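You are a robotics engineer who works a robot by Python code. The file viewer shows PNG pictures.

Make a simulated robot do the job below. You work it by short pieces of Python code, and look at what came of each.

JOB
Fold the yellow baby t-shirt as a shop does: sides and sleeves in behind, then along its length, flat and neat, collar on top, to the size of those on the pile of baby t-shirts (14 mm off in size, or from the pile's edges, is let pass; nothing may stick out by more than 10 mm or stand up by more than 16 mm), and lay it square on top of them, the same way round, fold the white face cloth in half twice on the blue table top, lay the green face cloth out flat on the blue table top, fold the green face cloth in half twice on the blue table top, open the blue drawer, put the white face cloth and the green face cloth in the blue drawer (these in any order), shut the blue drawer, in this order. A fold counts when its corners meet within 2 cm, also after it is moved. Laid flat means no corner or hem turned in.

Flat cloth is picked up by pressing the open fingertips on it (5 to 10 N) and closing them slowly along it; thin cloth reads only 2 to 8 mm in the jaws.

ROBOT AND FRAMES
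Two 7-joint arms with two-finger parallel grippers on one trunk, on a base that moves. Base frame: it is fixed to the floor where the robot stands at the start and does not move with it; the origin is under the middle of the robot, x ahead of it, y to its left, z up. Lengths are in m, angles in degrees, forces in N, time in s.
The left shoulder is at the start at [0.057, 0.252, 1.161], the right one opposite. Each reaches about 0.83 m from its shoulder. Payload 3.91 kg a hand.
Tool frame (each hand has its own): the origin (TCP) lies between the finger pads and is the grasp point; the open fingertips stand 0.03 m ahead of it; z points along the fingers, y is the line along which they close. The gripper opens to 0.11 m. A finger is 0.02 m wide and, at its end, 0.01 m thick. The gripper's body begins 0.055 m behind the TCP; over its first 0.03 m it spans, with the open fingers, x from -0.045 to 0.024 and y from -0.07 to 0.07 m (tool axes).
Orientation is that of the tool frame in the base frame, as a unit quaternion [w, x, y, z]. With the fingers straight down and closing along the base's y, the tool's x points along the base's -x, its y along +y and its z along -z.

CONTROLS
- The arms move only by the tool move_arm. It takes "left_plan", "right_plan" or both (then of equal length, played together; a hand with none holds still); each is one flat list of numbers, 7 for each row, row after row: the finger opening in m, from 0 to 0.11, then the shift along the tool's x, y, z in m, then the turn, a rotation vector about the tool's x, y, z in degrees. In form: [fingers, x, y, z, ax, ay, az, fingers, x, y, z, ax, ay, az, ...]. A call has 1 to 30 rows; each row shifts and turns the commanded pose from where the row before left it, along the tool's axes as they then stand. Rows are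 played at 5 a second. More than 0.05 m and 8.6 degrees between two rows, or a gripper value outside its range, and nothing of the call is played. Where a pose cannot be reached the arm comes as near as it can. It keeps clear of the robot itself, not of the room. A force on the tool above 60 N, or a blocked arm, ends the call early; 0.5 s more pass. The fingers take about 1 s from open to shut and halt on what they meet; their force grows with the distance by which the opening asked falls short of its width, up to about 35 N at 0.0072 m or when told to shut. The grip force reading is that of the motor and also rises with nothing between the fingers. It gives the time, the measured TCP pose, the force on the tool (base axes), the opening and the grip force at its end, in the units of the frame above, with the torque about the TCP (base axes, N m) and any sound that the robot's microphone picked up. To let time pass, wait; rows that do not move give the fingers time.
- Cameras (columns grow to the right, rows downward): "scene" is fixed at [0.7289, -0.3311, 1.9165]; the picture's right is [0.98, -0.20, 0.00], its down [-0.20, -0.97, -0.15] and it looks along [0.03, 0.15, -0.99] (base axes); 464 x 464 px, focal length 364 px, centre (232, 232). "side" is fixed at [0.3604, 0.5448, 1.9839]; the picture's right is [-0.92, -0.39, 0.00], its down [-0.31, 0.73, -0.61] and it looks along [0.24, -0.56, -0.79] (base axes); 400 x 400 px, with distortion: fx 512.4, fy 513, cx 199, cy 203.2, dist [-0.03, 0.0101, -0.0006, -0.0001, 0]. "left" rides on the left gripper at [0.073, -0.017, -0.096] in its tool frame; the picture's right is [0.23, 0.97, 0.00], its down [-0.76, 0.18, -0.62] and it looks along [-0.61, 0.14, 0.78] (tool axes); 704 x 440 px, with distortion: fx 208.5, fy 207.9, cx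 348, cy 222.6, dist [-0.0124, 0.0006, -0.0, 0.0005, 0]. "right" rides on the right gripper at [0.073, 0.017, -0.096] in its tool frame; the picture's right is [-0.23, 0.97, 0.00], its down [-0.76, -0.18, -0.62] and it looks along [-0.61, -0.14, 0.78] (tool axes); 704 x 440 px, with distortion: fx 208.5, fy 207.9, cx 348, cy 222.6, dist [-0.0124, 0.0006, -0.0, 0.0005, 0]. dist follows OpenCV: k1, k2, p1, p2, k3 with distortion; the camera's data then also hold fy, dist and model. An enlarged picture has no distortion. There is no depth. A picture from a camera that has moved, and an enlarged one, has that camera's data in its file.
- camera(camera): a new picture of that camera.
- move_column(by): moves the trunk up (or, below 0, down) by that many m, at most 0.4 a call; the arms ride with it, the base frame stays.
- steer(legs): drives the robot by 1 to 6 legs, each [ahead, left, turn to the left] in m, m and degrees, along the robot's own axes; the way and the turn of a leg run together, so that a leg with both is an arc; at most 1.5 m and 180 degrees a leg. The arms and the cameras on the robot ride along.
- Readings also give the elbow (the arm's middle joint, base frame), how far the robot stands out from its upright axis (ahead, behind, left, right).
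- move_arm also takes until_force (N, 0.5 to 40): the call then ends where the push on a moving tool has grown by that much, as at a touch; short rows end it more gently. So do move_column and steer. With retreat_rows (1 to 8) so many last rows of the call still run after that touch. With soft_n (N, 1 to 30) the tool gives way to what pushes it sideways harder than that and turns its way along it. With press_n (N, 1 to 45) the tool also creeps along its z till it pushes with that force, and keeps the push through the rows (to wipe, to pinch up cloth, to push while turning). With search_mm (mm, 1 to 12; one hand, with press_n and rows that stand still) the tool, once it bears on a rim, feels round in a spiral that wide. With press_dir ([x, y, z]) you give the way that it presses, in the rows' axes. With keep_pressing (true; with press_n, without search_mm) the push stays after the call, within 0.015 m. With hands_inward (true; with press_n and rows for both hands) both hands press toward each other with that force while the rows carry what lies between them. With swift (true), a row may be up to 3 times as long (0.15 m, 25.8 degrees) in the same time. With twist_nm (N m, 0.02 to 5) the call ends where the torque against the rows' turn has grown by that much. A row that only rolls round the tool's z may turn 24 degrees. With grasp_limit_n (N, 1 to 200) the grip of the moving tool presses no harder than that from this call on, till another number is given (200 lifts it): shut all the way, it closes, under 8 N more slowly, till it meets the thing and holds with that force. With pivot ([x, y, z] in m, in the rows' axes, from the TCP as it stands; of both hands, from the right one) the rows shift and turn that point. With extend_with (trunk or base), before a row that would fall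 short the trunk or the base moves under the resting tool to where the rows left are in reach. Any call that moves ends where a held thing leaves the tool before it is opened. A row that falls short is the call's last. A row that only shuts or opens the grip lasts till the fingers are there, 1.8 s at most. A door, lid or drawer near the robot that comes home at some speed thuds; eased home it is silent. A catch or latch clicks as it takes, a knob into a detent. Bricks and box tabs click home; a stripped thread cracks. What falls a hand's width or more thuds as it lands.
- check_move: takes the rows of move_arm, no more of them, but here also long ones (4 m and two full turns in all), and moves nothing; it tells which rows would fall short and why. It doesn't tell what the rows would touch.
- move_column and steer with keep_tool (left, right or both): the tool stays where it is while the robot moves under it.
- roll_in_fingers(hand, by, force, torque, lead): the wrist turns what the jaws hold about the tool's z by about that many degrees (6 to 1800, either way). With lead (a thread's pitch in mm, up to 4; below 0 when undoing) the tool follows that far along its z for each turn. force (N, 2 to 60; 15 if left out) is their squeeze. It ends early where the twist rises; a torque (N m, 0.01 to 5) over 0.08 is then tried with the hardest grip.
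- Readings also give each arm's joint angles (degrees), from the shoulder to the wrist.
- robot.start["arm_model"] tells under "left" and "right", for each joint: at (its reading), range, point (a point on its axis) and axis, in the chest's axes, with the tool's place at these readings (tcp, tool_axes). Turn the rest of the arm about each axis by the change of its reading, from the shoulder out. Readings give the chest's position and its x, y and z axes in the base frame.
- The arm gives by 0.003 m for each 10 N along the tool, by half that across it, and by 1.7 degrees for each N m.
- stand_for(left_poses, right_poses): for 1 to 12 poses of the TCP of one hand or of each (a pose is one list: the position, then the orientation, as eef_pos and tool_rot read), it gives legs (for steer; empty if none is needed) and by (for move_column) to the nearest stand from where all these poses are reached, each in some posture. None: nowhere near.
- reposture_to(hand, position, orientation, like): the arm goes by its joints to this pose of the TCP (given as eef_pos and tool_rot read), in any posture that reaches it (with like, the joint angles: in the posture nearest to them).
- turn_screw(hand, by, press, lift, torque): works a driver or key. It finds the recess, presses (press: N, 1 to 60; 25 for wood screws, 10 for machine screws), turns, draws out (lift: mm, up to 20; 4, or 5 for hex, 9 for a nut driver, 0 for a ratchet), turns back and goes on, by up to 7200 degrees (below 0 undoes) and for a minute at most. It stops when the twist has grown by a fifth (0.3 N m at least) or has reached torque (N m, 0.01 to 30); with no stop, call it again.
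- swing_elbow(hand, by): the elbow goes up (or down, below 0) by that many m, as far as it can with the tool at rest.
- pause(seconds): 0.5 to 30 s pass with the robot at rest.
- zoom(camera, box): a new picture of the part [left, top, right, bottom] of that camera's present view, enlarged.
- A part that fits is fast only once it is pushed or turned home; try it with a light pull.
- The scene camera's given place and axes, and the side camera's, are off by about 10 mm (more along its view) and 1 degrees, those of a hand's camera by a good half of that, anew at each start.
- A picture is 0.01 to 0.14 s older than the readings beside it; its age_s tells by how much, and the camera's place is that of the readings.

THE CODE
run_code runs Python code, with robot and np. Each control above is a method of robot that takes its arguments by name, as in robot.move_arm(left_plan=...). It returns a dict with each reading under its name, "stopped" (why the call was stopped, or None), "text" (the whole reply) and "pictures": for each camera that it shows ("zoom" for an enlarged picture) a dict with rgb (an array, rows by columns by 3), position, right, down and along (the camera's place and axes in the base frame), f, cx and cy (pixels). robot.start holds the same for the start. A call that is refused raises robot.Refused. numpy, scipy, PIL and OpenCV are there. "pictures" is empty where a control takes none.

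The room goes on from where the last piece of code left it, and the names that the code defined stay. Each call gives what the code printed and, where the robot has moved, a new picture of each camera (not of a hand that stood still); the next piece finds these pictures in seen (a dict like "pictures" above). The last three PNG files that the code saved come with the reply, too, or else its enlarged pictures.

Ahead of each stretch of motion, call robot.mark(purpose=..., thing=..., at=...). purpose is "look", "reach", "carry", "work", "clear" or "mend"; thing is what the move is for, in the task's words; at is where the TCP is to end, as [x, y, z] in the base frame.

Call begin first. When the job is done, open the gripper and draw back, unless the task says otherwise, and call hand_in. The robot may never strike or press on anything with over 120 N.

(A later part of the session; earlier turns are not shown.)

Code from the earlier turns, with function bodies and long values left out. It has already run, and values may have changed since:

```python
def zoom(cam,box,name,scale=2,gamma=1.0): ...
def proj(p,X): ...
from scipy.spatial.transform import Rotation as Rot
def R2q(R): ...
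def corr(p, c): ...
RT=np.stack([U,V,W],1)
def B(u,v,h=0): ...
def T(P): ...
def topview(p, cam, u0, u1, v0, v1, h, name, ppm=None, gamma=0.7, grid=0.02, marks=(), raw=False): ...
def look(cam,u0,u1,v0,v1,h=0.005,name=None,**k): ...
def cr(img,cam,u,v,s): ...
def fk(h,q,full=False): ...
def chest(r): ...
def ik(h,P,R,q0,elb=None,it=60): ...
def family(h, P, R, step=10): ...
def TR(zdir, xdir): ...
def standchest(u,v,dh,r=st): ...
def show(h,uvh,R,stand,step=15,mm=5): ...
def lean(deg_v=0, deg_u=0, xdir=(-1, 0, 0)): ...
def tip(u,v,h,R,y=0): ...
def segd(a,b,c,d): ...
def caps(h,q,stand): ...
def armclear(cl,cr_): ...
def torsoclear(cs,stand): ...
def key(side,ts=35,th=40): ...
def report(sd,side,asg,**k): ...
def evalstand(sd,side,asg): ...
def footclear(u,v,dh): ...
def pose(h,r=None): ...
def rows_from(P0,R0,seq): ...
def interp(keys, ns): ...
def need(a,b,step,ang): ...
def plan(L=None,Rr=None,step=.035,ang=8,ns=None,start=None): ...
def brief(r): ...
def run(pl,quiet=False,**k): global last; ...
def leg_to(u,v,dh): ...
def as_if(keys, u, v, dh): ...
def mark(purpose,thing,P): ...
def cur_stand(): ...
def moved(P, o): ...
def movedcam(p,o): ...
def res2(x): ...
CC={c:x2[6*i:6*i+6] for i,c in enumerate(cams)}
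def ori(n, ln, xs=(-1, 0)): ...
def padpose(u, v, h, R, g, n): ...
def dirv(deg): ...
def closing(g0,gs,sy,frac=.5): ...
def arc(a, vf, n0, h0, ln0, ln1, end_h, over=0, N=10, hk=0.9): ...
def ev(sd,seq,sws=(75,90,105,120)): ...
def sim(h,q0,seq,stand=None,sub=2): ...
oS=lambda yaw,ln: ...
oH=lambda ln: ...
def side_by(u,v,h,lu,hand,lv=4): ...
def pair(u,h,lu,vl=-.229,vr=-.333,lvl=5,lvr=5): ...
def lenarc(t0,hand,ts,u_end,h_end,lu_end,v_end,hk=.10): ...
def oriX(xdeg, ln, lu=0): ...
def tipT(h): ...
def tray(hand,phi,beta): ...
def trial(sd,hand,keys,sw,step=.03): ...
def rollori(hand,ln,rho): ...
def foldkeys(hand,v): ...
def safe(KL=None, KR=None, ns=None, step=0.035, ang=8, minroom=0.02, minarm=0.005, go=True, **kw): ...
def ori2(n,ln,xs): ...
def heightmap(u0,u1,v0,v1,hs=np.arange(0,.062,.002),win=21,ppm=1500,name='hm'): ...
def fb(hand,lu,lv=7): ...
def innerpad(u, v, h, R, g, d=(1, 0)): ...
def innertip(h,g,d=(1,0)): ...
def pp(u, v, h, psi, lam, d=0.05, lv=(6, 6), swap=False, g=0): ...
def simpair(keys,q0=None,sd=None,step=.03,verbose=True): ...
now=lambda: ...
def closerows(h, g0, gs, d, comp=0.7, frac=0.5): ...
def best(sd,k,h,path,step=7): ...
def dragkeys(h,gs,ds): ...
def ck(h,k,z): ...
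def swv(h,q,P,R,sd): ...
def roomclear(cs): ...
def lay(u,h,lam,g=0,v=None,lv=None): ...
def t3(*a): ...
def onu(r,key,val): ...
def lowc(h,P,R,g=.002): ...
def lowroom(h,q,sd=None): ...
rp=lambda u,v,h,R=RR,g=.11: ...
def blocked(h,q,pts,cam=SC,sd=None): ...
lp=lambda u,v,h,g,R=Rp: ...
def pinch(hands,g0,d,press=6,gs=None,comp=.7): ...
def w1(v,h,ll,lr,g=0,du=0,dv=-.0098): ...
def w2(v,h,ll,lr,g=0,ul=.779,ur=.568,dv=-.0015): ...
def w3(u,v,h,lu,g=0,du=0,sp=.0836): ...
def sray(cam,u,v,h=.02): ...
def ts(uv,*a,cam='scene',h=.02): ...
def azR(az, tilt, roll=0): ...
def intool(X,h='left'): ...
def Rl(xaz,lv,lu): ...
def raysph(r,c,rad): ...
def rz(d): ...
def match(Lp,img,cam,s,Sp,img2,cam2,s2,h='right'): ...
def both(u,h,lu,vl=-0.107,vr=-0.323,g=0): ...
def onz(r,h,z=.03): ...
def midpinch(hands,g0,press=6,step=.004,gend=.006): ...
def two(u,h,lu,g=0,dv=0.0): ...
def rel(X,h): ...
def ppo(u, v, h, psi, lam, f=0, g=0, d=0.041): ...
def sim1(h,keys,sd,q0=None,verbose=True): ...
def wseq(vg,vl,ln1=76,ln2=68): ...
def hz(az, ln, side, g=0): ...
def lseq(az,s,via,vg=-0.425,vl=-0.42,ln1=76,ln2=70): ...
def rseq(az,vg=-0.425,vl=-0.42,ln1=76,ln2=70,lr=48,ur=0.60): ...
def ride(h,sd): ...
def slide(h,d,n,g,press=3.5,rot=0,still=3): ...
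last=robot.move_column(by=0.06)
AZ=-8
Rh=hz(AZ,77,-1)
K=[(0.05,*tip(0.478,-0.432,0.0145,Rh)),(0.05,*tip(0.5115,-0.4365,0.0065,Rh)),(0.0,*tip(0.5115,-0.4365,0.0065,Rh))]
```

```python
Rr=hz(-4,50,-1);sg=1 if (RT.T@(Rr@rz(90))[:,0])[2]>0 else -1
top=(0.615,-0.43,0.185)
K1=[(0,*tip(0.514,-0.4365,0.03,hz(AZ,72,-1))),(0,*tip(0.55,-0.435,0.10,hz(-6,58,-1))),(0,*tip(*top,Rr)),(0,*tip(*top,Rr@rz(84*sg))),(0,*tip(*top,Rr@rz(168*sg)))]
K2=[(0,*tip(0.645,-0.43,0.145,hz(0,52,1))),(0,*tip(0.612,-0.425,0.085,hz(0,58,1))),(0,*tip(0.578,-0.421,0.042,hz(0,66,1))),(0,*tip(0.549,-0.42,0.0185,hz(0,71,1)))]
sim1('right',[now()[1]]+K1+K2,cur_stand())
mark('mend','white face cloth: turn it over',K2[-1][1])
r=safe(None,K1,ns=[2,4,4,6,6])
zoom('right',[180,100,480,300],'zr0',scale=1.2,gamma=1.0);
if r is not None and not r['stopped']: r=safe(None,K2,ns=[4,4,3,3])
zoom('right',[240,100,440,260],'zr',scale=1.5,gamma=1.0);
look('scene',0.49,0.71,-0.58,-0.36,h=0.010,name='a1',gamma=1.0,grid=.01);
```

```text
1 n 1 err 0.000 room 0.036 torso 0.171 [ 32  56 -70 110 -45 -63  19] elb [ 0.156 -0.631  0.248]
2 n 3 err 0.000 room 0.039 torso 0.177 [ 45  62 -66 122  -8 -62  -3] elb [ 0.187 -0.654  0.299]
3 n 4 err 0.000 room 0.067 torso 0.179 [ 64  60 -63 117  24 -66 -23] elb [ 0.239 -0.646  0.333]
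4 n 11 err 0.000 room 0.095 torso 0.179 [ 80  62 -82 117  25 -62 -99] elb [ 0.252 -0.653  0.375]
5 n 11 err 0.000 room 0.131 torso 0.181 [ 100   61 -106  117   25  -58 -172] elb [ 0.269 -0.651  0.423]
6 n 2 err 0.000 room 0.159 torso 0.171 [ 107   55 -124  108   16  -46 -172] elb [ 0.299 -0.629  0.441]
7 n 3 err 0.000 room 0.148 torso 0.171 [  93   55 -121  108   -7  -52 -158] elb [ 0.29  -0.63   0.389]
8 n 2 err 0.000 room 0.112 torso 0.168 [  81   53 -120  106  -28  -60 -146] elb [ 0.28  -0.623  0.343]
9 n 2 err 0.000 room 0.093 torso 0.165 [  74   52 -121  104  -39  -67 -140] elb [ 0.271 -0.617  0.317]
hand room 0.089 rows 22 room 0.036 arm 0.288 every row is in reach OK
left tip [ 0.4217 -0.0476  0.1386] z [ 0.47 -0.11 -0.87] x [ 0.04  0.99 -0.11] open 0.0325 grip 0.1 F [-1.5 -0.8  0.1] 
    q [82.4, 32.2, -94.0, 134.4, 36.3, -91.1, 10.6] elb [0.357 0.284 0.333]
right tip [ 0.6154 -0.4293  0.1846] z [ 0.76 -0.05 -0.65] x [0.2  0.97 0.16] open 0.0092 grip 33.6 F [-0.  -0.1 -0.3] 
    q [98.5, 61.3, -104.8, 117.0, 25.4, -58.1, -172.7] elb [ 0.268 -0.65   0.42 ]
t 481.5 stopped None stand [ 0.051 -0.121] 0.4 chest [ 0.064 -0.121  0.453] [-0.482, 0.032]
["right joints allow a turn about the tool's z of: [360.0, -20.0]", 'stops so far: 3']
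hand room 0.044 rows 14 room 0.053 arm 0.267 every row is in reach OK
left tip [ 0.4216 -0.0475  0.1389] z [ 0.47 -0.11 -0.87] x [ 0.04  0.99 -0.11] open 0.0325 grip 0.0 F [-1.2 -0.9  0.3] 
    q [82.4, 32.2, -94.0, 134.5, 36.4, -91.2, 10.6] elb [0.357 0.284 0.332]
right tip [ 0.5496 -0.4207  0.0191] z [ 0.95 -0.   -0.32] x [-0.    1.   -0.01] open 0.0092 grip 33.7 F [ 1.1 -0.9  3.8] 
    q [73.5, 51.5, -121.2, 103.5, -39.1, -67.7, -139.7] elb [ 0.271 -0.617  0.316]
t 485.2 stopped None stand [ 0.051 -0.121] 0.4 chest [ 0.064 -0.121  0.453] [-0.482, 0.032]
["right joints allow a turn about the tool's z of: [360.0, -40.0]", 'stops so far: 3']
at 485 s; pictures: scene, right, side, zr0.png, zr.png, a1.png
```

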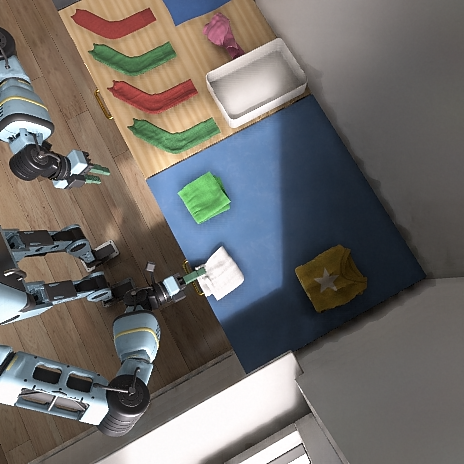

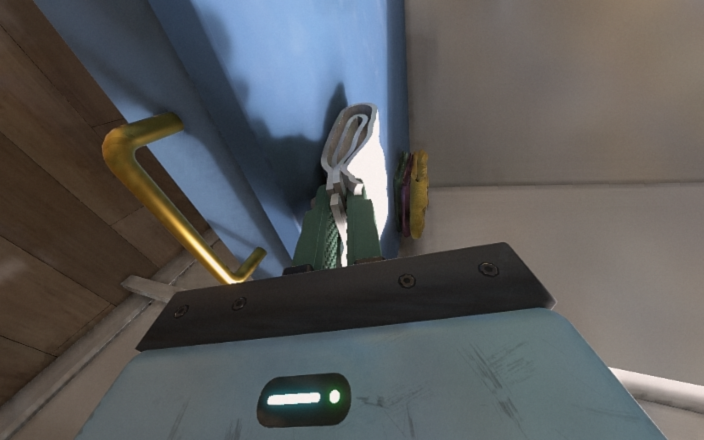

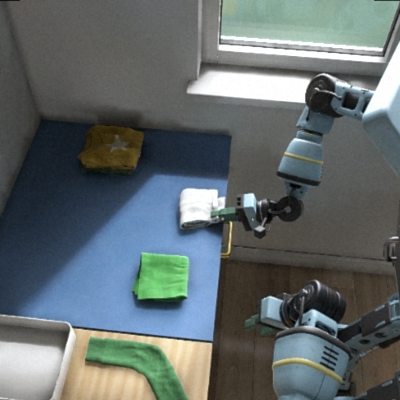

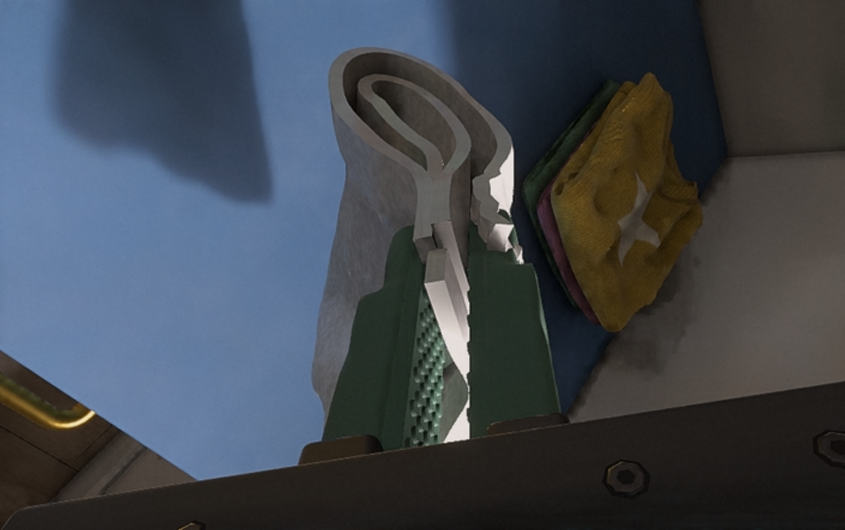

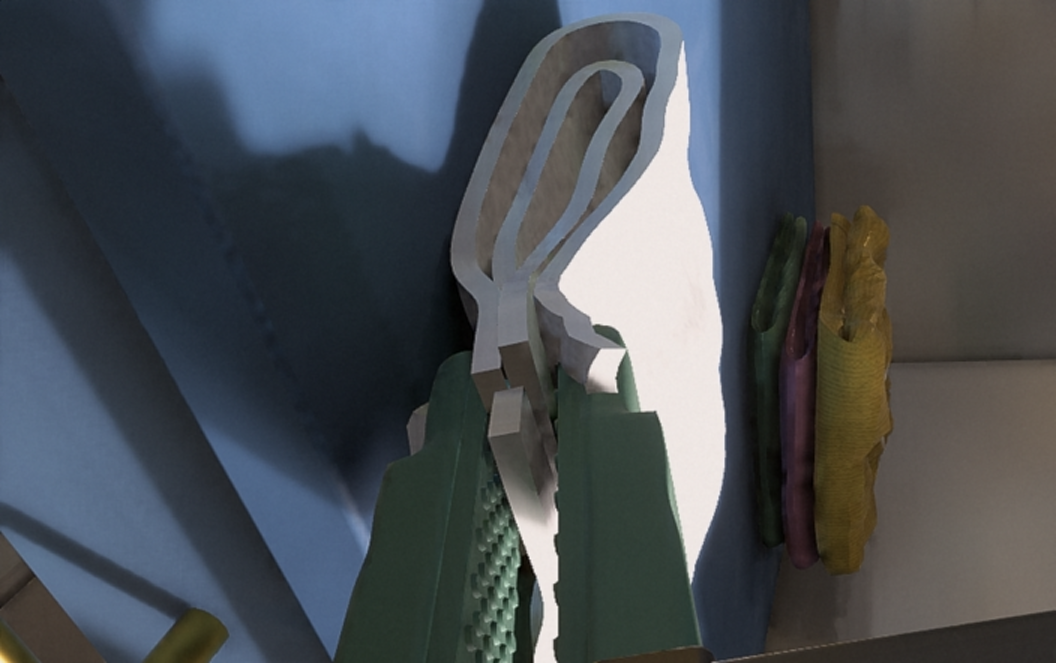

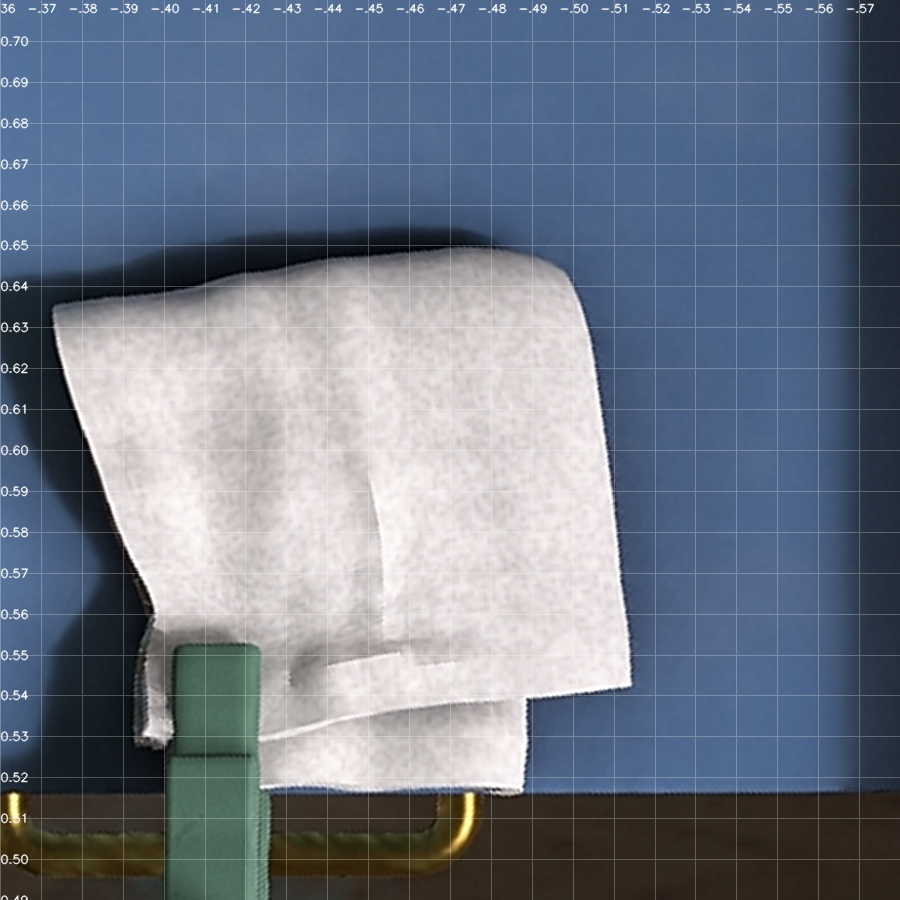

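```python
look('side',0.49,0.71,-0.58,-0.36,h=0.010,name='a2',gamma=1.0,grid=.01);
q=corr(robot.camera(camera='left')['pictures']['left'],CC['left']);print(proj(q,np.array([B(0.53,-0.45,0.01),B(0.64,-0.45,0.01)])))
zoom('scene',[190,255,235,305],'zs',scale=1.5,gamma=1.6);
print(last['right_contact_force'],last['right_torque'])
```

```text
[[323.7761 281.5649]
 [359.3344 269.4064]]
[1.3, -0.5, 3.8] [-0.03, 0.01, -0.02]
at 485 s; pictures: a2.png, zs.png
```

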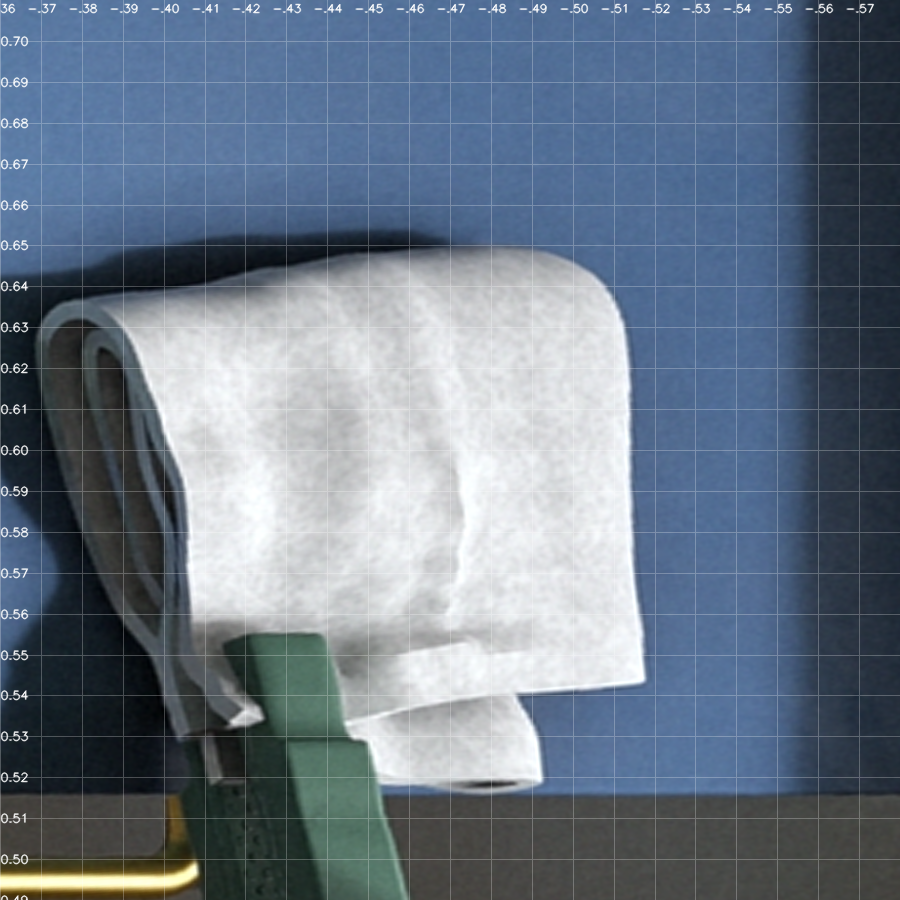

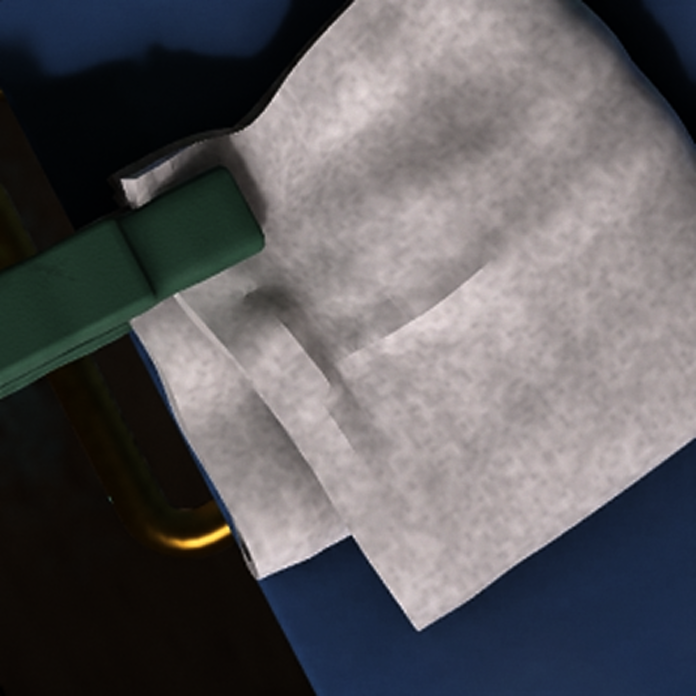

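```python
def tiltR(Rf,az,ang):
    a=np.radians(az);ax=RT@np.array([-np.sin(a),np.cos(a),0]);return Rot.from_rotvec(ax*np.radians(ang)).as_matrix()@Rf
Rf=hz(-6,72,1)
print((RT.T@tiltR(Rf,-45,45)).round(2))
K1=[(0,*tip(0.56,-0.425,0.06,tiltR(Rf,-45,12))),(0,*tip(0.60,-0.46,0.135,tiltR(Rf,-45,36))),(0,*tip(0.645,-0.505,0.165,tiltR(Rf,-45,48)))]
K2=[(0,*tip(0.635,-0.497,0.118,tiltR(Rf,-45,42))),(0,*tip(0.60,-0.465,0.075,tiltR(Rf,-45,26))),(0,*tip(0.568,-0.435,0.038,tiltR(Rf,-45,8))),(0,*tip(0.551,-0.418,0.022,Rf))]
sim1('right',[now()[1]]+K1+K2,cur_stand())
mark('mend','white face cloth: lay it again',K2[-1][1])
r=safe(None,K1,ns=[3,4,4])
zoom('side',[150,140,250,240],'zd',scale=1.5,gamma=1.0);
zoom('scene',[215,235,295,315],'zs',scale=1.3,gamma=1.2);
```

```text
[[ 0.23  0.73  0.64]
 [ 0.86 -0.46  0.21]
 [ 0.44  0.5  -0.74]]
1 n 2 err 0.000 room 0.102 torso 0.170 [  81   57 -118  113  -21  -63 -144] elb [ 0.267 -0.636  0.353]
2 n 4 err 0.000 room 0.129 torso 0.180 [ 105   67 -120  112   25  -34 -164] elb [ 0.239 -0.669  0.433]
3 n 3 err 0.321 room 0.135 torso 0.170 [ 154   53 -147  109   64   -2 -172] elb [ 0.243 -0.628  0.594]
4 n 2 err 0.056 room 0.142 torso 0.173 [ 115   61 -135   97   42  -17 -170] elb [ 0.268 -0.652  0.46 ]
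5 n 3 err 0.000 room 0.125 torso 0.184 [  88   63 -114  107   -2  -40 -150] elb [ 0.25  -0.657  0.386]
6 n 3 err 0.000 room 0.097 torso 0.171 [  74   55 -113  107  -27  -63 -143] elb [ 0.263 -0.63   0.33 ]
7 n 2 err 0.000 room 0.087 torso 0.161 [  69   50 -115  104  -35  -73 -143] elb [ 0.269 -0.609  0.301]
hand room 0.061 rows 11 room 0.064 arm 0.265 right hand would fall short: row 10, 11 (row 10: joint 3, 7 at its end (1 is at the shoulder); short by 0.007 m and 1.0 degrees; another posture of the arm reaches the last pose; with extend_with the robot looks for a place from which the rows are in reach) NOT MOVED
{'right': array([ 154.,   53., -147.,  109.,   64.,   -2., -172.])}
at 485 s; pictures: scene, side, zd.png, zs.png
```

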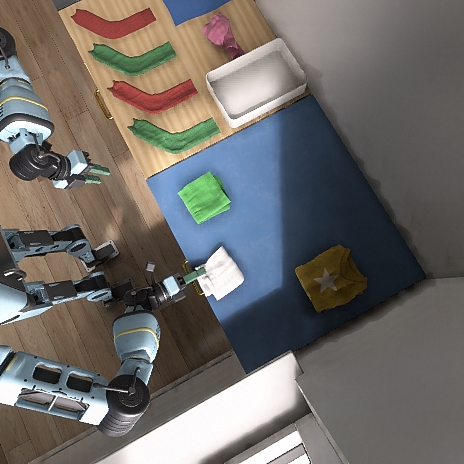

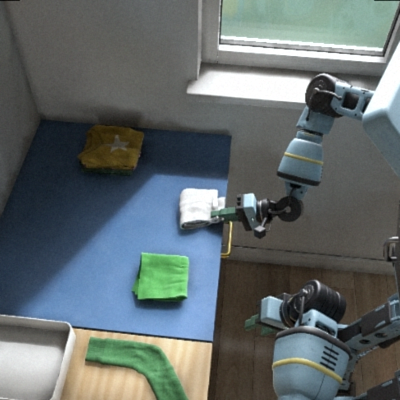

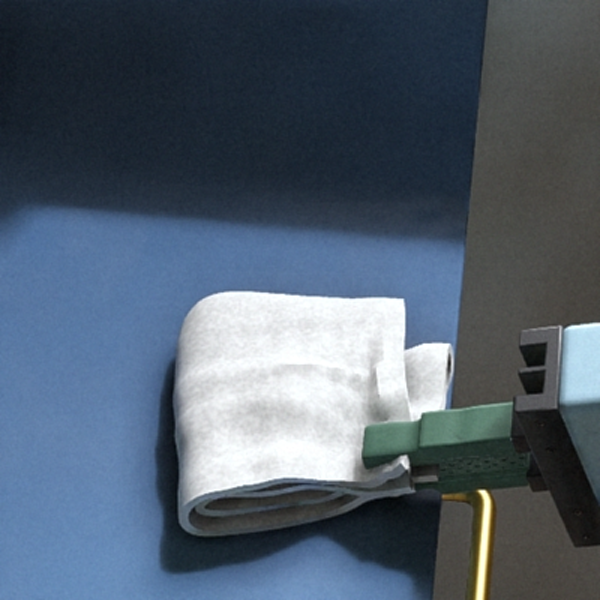

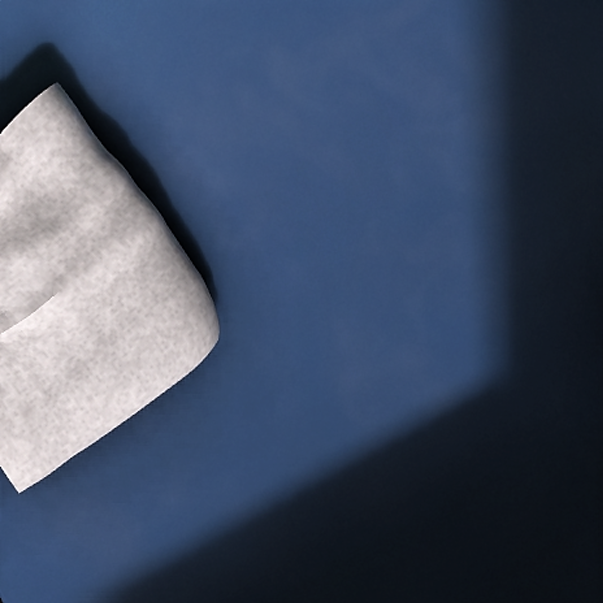

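```python
def hr(az,ln,ro):  # camera left, rolled by ro toward camera up
    return hz(az,ln,1)@rz(-sg*ro)
print((RT.T@hr(-18,55,32)).round(2))
K1=[(0,*tip(0.56,-0.425,0.06,hr(-6,66,10))),(0,*tip(0.595,-0.46,0.135,hr(-14,58,26))),(0,*tip(0.635,-0.50,0.165,hr(-18,54,34)))]
K2=[(0,*tip(0.628,-0.495,0.118,hr(-16,56,32))),(0,*tip(0.598,-0.465,0.075,hr(-12,61,22))),(0,*tip(0.568,-0.435,0.038,hr(-8,68,8))),(0,*tip(0.551,-0.418,0.022,hr(-6,72,0)))]
sim1('right',[now()[1]]+K1+K2,cur_stand())
r=safe(None,K1,ns=[3,4,4])
zoom('side',[150,130,250,230],'zd',scale=1.5,gamma=1.0);
zoom('scene',[205,245,285,325],'zs',scale=1.3,gamma=1.2);
```

```text
[[ 0.55  0.3   0.78]
 [ 0.71 -0.65 -0.25]
 [ 0.43  0.69 -0.57]]
1 n 2 err 0.000 room 0.099 torso 0.168 [  78   55 -116  112  -24  -68 -140] elb [ 0.27  -0.629  0.34 ]
2 n 4 err 0.000 room 0.113 torso 0.173 [  88   61 -107  117    3  -67 -140] elb [ 0.262 -0.649  0.384]
3 n 3 err 0.000 room 0.146 torso 0.181 [  93   62 -102  110   17  -62 -141] elb [ 0.264 -0.651  0.403]
4 n 2 err 0.000 room 0.137 torso 0.179 [  87   60 -105  107    7  -59 -136] elb [ 0.266 -0.646  0.382]
5 n 3 err 0.000 room 0.116 torso 0.174 [  81   57 -109  108  -10  -63 -135] elb [ 0.267 -0.637  0.355]
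6 n 3 err 0.000 room 0.098 torso 0.166 [  75   52 -115  106  -27  -69 -138] elb [ 0.273 -0.619  0.324]
7 n 2 err 0.000 room 0.093 torso 0.160 [  72   49 -119  104  -34  -74 -142] elb [ 0.278 -0.606  0.306]
hand room 0.059 rows 11 room 0.062 arm 0.261 every row is in reach OK
left tip [ 0.4215 -0.0474  0.1382] z [ 0.47 -0.11 -0.87] x [ 0.04  0.99 -0.11] open 0.0325 grip 0.1 F [-1.4 -0.3  0.2] 
    q [82.2, 32.2, -94.2, 134.2, 36.2, -90.9, 10.6] elb [0.356 0.284 0.333]
right tip [ 0.6357 -0.501   0.1617] z [ 0.76 -0.25 -0.59] x [0.57 0.68 0.45] open 0.0092 grip 33.4 F [-0.2  0.1 -0.2] 
    q [92.2, 61.3, -102.3, 109.1, 18.0, -61.9, -141.4] elb [ 0.264 -0.65   0.403]
t 487.9 stopped None stand [ 0.051 -0.121] 0.4 chest [ 0.064 -0.121  0.454] [-0.482, 0.032]
["right joints allow a turn about the tool's z of: [360.0, -50.0]", 'stops so far: 3']
at 488 s; pictures: scene, right, side, zd.png, zs.png
```

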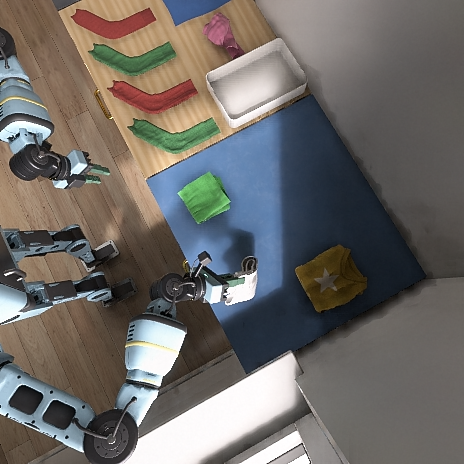

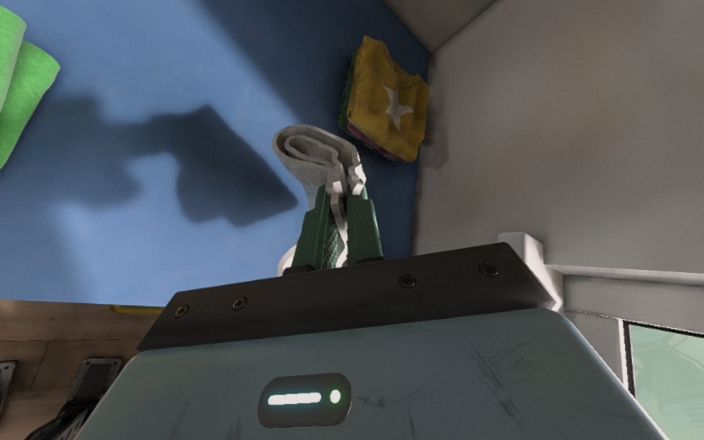

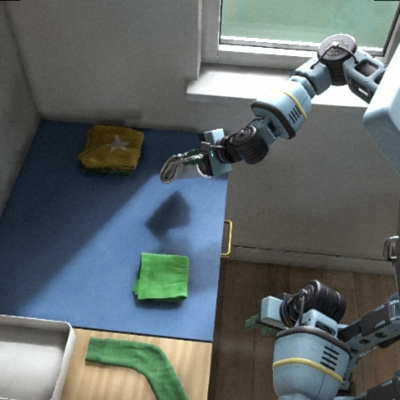

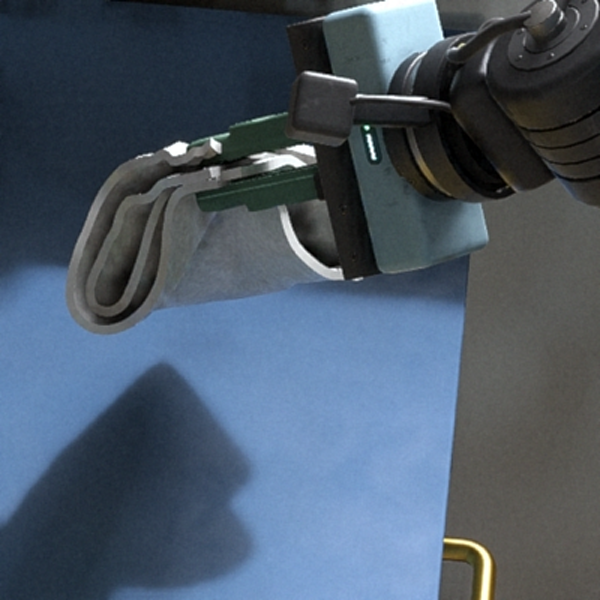

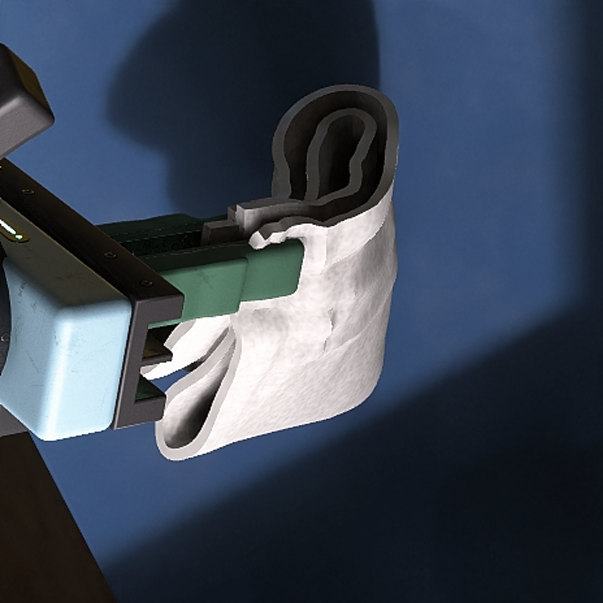

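```python
K2=[(0,*tip(0.632,-0.56,0.128,hr(-18,56,46))),(0,*tip(0.603,-0.53,0.088,hr(-14,60,38))),(0,*tip(0.577,-0.485,0.058,hr(-10,66,22))),(0,*tip(0.56,-0.448,0.037,hr(-8,70,8))),(0,*tip(0.553,-0.422,0.0235,hr(-7,72,0)))]
sim1('right',[now()[1]]+K2,cur_stand())
r=safe(None,K2,ns=[4,3,4,3,3])
look('scene',0.49,0.71,-0.58,-0.36,h=0.010,name='a1',gamma=1.2,grid=.01);
look('side',0.49,0.71,-0.58,-0.36,h=0.010,name='a2',gamma=1.2,grid=.01);
```

```text
1 n 3 err 0.000 room 0.128 torso 0.186 [  85   66 -101  104    9  -52 -127] elb [ 0.235 -0.665  0.39 ]
2 n 2 err 0.000 room 0.110 torso 0.186 [  79   65 -104  106   -8  -54 -123] elb [ 0.233 -0.662  0.369]
3 n 3 err 0.000 room 0.100 torso 0.179 [  74   60 -109  107  -24  -62 -128] elb [ 0.244 -0.647  0.343]
4 n 2 err 0.000 room 0.090 torso 0.169 [  71   54 -113  106  -31  -69 -137] elb [ 0.259 -0.627  0.32 ]
5 n 2 err 0.000 room 0.089 torso 0.161 [  70   50 -116  104  -34  -74 -143] elb [ 0.272 -0.608  0.304]
hand room 0.051 rows 17 room 0.054 arm 0.257 every row is in reach OK
left tip [ 0.4215 -0.0475  0.1387] z [ 0.47 -0.11 -0.87] x [ 0.04  0.99 -0.11] open 0.0325 grip 0.0 F [-1.5 -1.   0.3] 
    q [82.4, 32.2, -94.0, 134.4, 36.3, -91.1, 10.6] elb [0.357 0.284 0.333]
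right tip [ 0.5524 -0.4217  0.0242] z [ 0.94 -0.11 -0.31] x [0.12 0.99 0.  ] open 0.0092 grip 34.0 F [ 0.1 -0.2  0.1] 
    q [69.7, 50.0, -115.0, 104.1, -34.2, -73.3, -143.3] elb [ 0.27  -0.61   0.303]
t 494.5 stopped None stand [ 0.051 -0.121] 0.4 chest [ 0.064 -0.121  0.453] [-0.482, 0.032]
["right joints allow a turn about the tool's z of: [360.0, -40.0]", 'stops so far: 3']
at 495 s; pictures: scene, right, side, a1.png, a2.png
```

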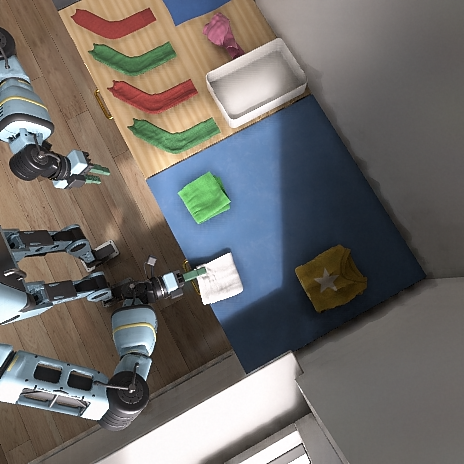

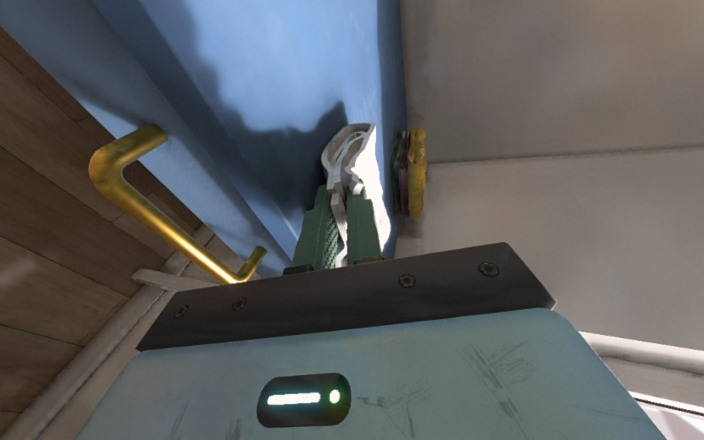

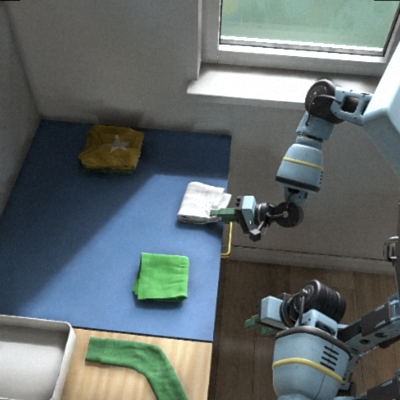

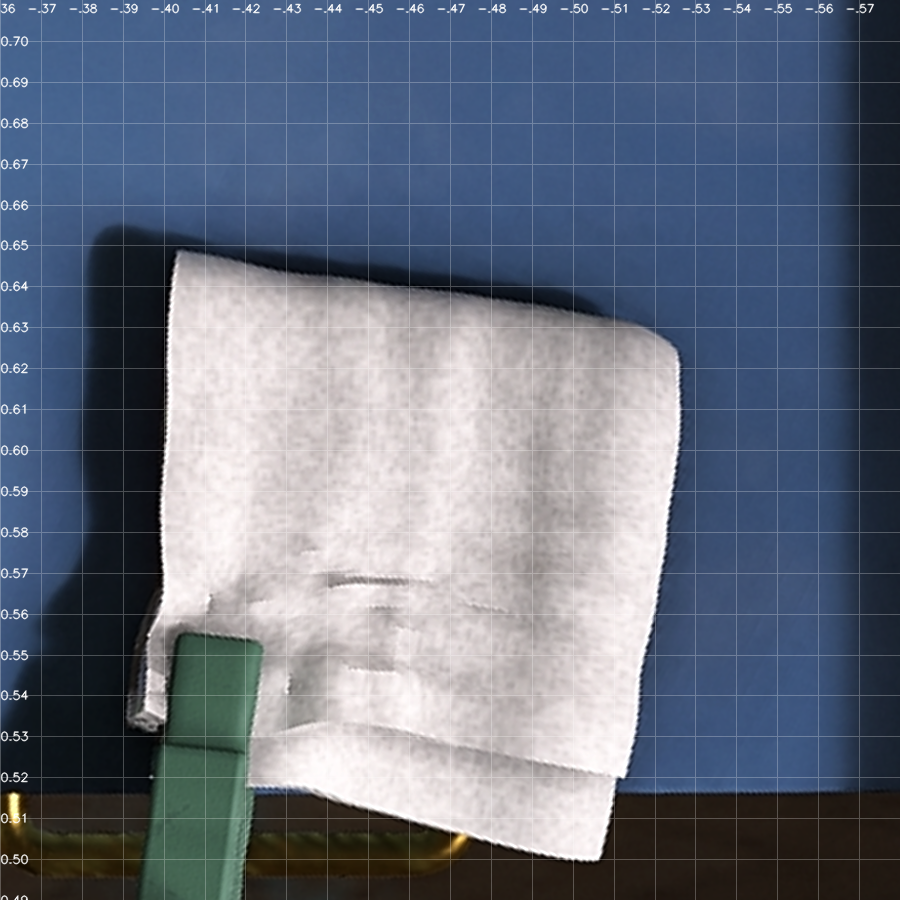

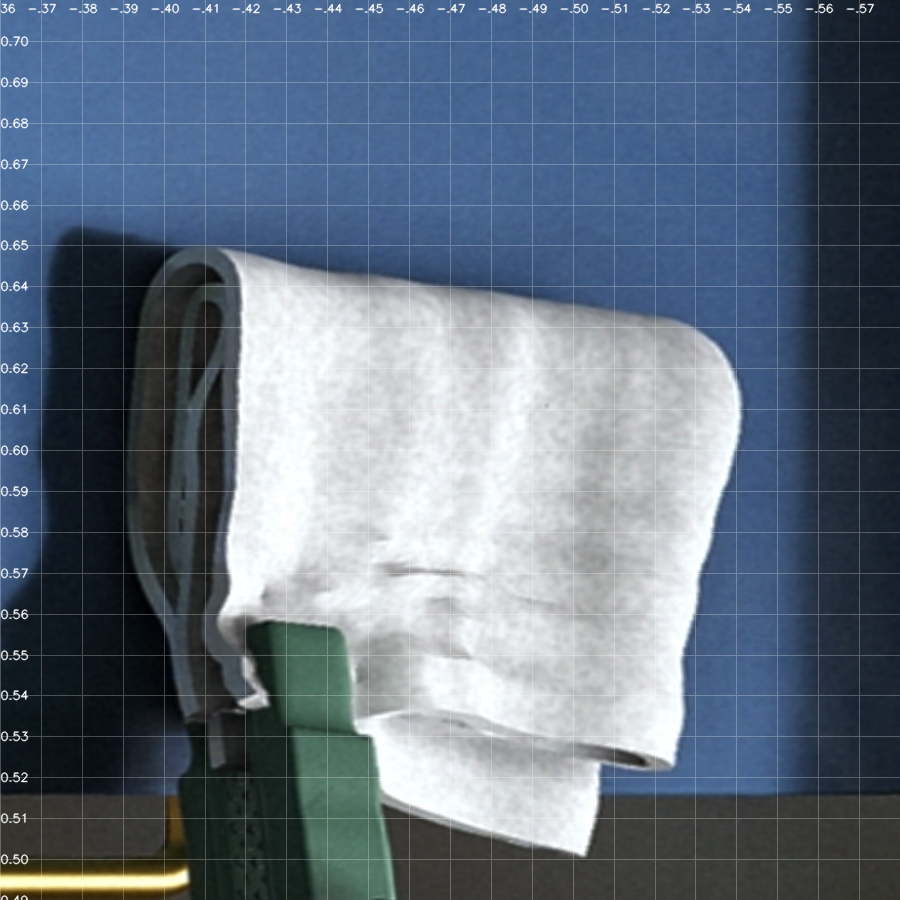

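```python
Rf=hr(-7,72,0);f7=np.array([np.cos(np.radians(-7)),np.sin(np.radians(-7)),0])
p0=np.array([0.5545,-0.422,0.028])
K=[(0.026,*tip(*p0,Rf)),(0.03,*tip(*(p0-.03*f7+[0,0,.0])),Rf)) ] if False else [(0.026,*tip(*p0,Rf)),(0.03,*tip(*(p0-.03*f7),Rf)),(0.034,*tip(*(p0-.066*f7+[0,-.005,0]),Rf))]
mark('clear','white face cloth',K[-1][1])
r=safe(None,K,ns=[3,3,3])
zoom('right',[260,110,440,260],'zr',scale=1.5,gamma=1.0);
look('scene',0.49,0.67,-0.55,-0.37,h=0.010,name='a1',gamma=1.2,grid=.01);
look('side',0.49,0.67,-0.55,-0.37,h=0.010,name='a2',gamma=1.2,grid=.01);
```

```text
Traceback (most recent call last):
  File "code202", line 3
    K=[(0.026,*tip(*p0,Rf)),(0.03,*tip(*(p0-.03*f7+[0,0,.0])),Rf)) ] if False else [(0.026,*tip(*p0,Rf)),(0.03,*tip(*(p0-.03*f7),Rf)),(0.034,*tip(*(p0-.066*f7+[0,-.005,0]),Rf))]
                                                                 ^
SyntaxError: closing parenthesis ')' does not match opening parenthesis '['
at 495 s; pictures: none, as the robot has not moved
```

```python
Rf=hr(-7,72,0);f7=np.array([np.cos(np.radians(-7)),np.sin(np.radians(-7)),0])
p0=np.array([0.5545,-0.422,0.028])
K=[(0.026,*tip(*p0,Rf)),(0.03,*tip(*(p0-.03*f7),Rf)),(0.034,*tip(*(p0-.066*f7+[0,-.005,0]),Rf))]
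mark('clear','white face cloth',K[-1][1])
r=safe(None,K,ns=[3,3,3])
zoom('right',[260,110,440,260],'zr',scale=1.5,gamma=1.0);
look('scene',0.49,0.67,-0.55,-0.37,h=0.010,name='a1',gamma=1.2,grid=.01);
look('side',0.49,0.67,-0.55,-0.37,h=0.010,name='a2',gamma=1.2,grid=.01);
```

```text
hand room 0.053 rows 9 room 0.055 arm 0.252 every row is in reach OK
left tip [ 0.4217 -0.0473  0.1386] z [ 0.47 -0.11 -0.87] x [ 0.04  0.99 -0.11] open 0.0325 grip 0.1 F [-1.  -0.9  0.2] 
    q [82.3, 32.2, -94.1, 134.3, 36.3, -91.0, 10.6] elb [0.356 0.284 0.333]
right tip [ 0.4892 -0.4189  0.0278] z [ 0.94 -0.11 -0.31] x [ 0.12  0.99 -0.  ] open 0.0344 grip 0.1 F [ 0.3 -0.1  0.1] 
    q [66.2, 53.1, -118.3, 112.8, -39.1, -81.8, -143.7] elb [ 0.249 -0.622  0.3  ]
t 496.9 stopped None stand [ 0.051 -0.121] 0.4 chest [ 0.064 -0.121  0.454] [-0.482, 0.032]
["right joints allow a turn about the tool's z of: [360.0, -40.0]", 'stops so far: 3']
at 497 s; pictures: scene, right, side, zr.png, a1.png, a2.png
```

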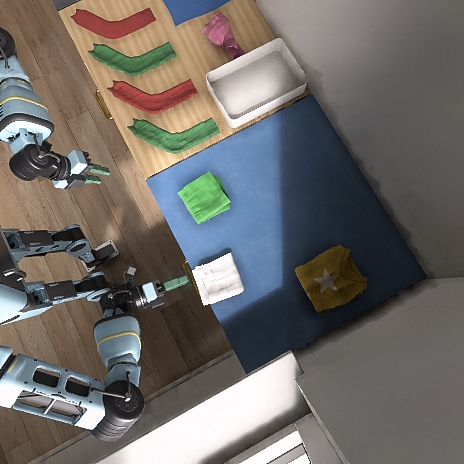

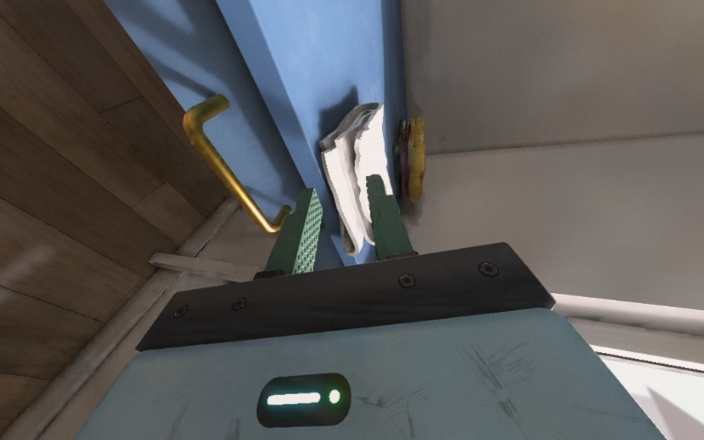

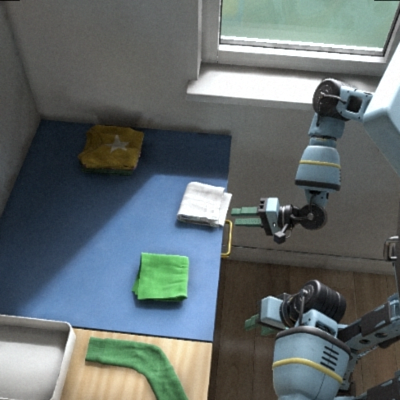

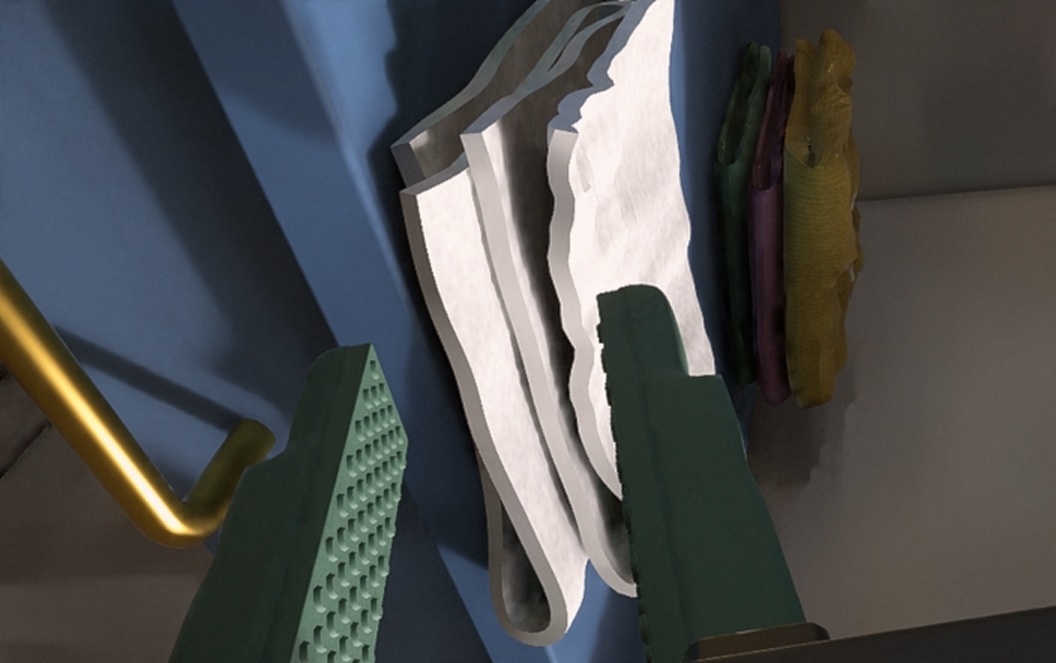

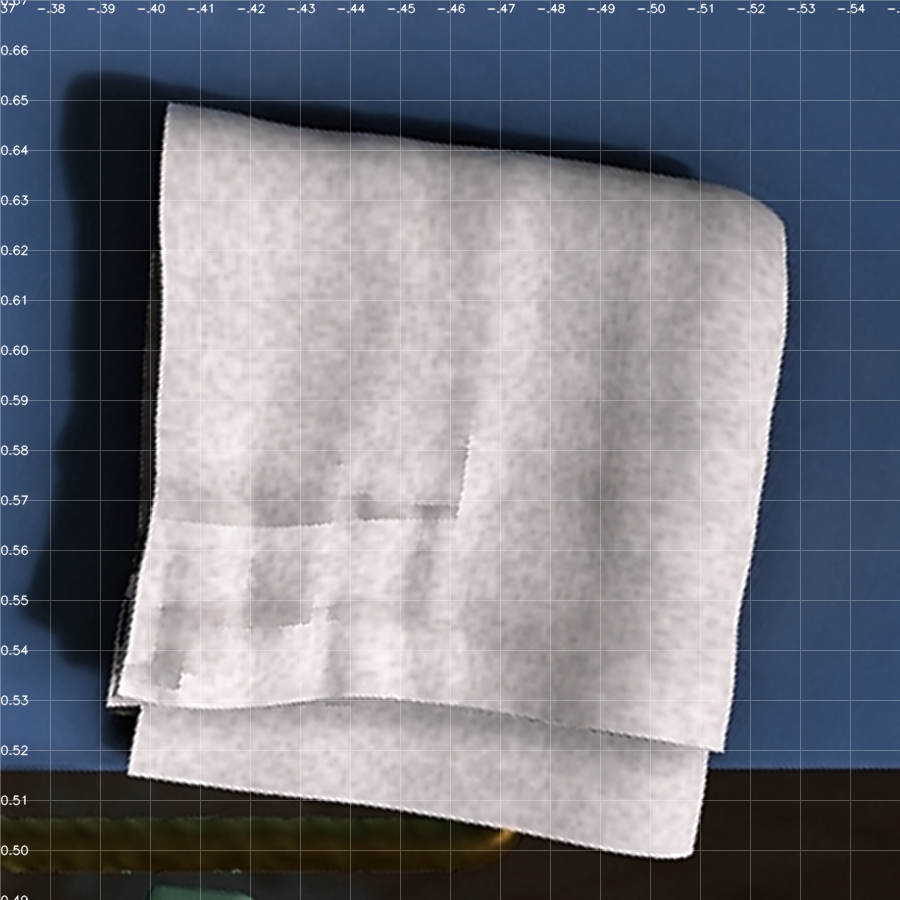

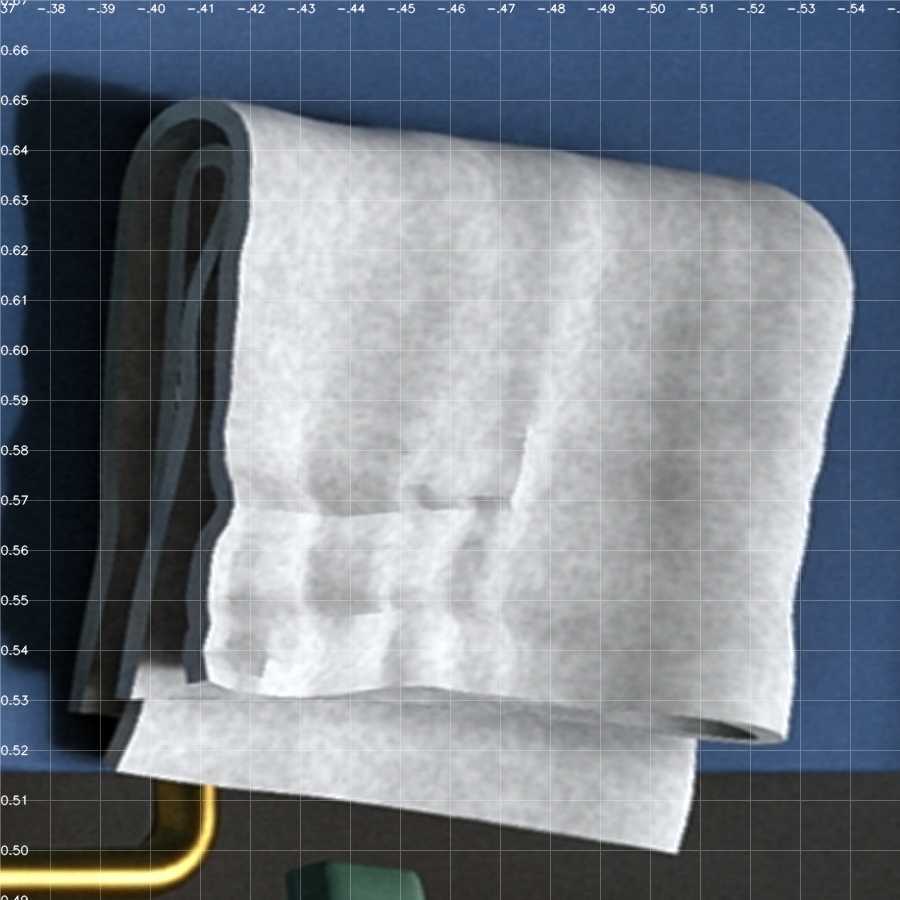

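```python
Rf=hr(-8,76,0)
K=[(0.03,*tip(0.482,-0.46,0.031,Rf)),(0.03,*tip(0.486,-0.497,0.034,Rf))]
sim1('right',[now()[1]]+K,cur_stand())
mark('mend','white face cloth: draw the upper half forward',K[-1][1])
r=safe(None,K,ns=[2,2])
zoom('right',[270,110,430,250],'zr',scale=1.5,gamma=1.3);
```

```text
1 n 2 err 0.000 room 0.074 torso 0.171 [  65   57 -120  111  -45  -82 -139] elb [ 0.231 -0.638  0.309]
2 n 2 err 0.000 room 0.077 torso 0.179 [  67   62 -121  109  -47  -77 -135] elb [ 0.217 -0.654  0.326]
hand room 0.118 rows 4 room 0.074 arm 0.276 every row is in reach OK
left tip [ 0.4217 -0.0473  0.1386] z [ 0.47 -0.11 -0.87] x [ 0.04  0.99 -0.11] open 0.0325 grip 0.0 F [-0.8 -0.6 -0.2] 
    q [82.3, 32.2, -94.1, 134.3, 36.3, -91.0, 10.6] elb [0.356 0.284 0.333]
right tip [ 0.4856 -0.4975  0.0332] z [ 0.96 -0.13 -0.25] x [0.14 0.99 0.01] open 0.0314 grip 0.0 F [ 0.1 -0.1  0.5] 
    q [65.6, 62.3, -119.1, 109.4, -47.6, -76.5, -135.2] elb [ 0.214 -0.655  0.325]
t 498.1 stopped None stand [ 0.051 -0.121] 0.4 chest [ 0.064 -0.121  0.454] [-0.482, 0.032]
["right joints allow a turn about the tool's z of: [320.0, -40.0]", 'stops so far: 3']
at 498 s; pictures: scene, right, side, zr.png
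```

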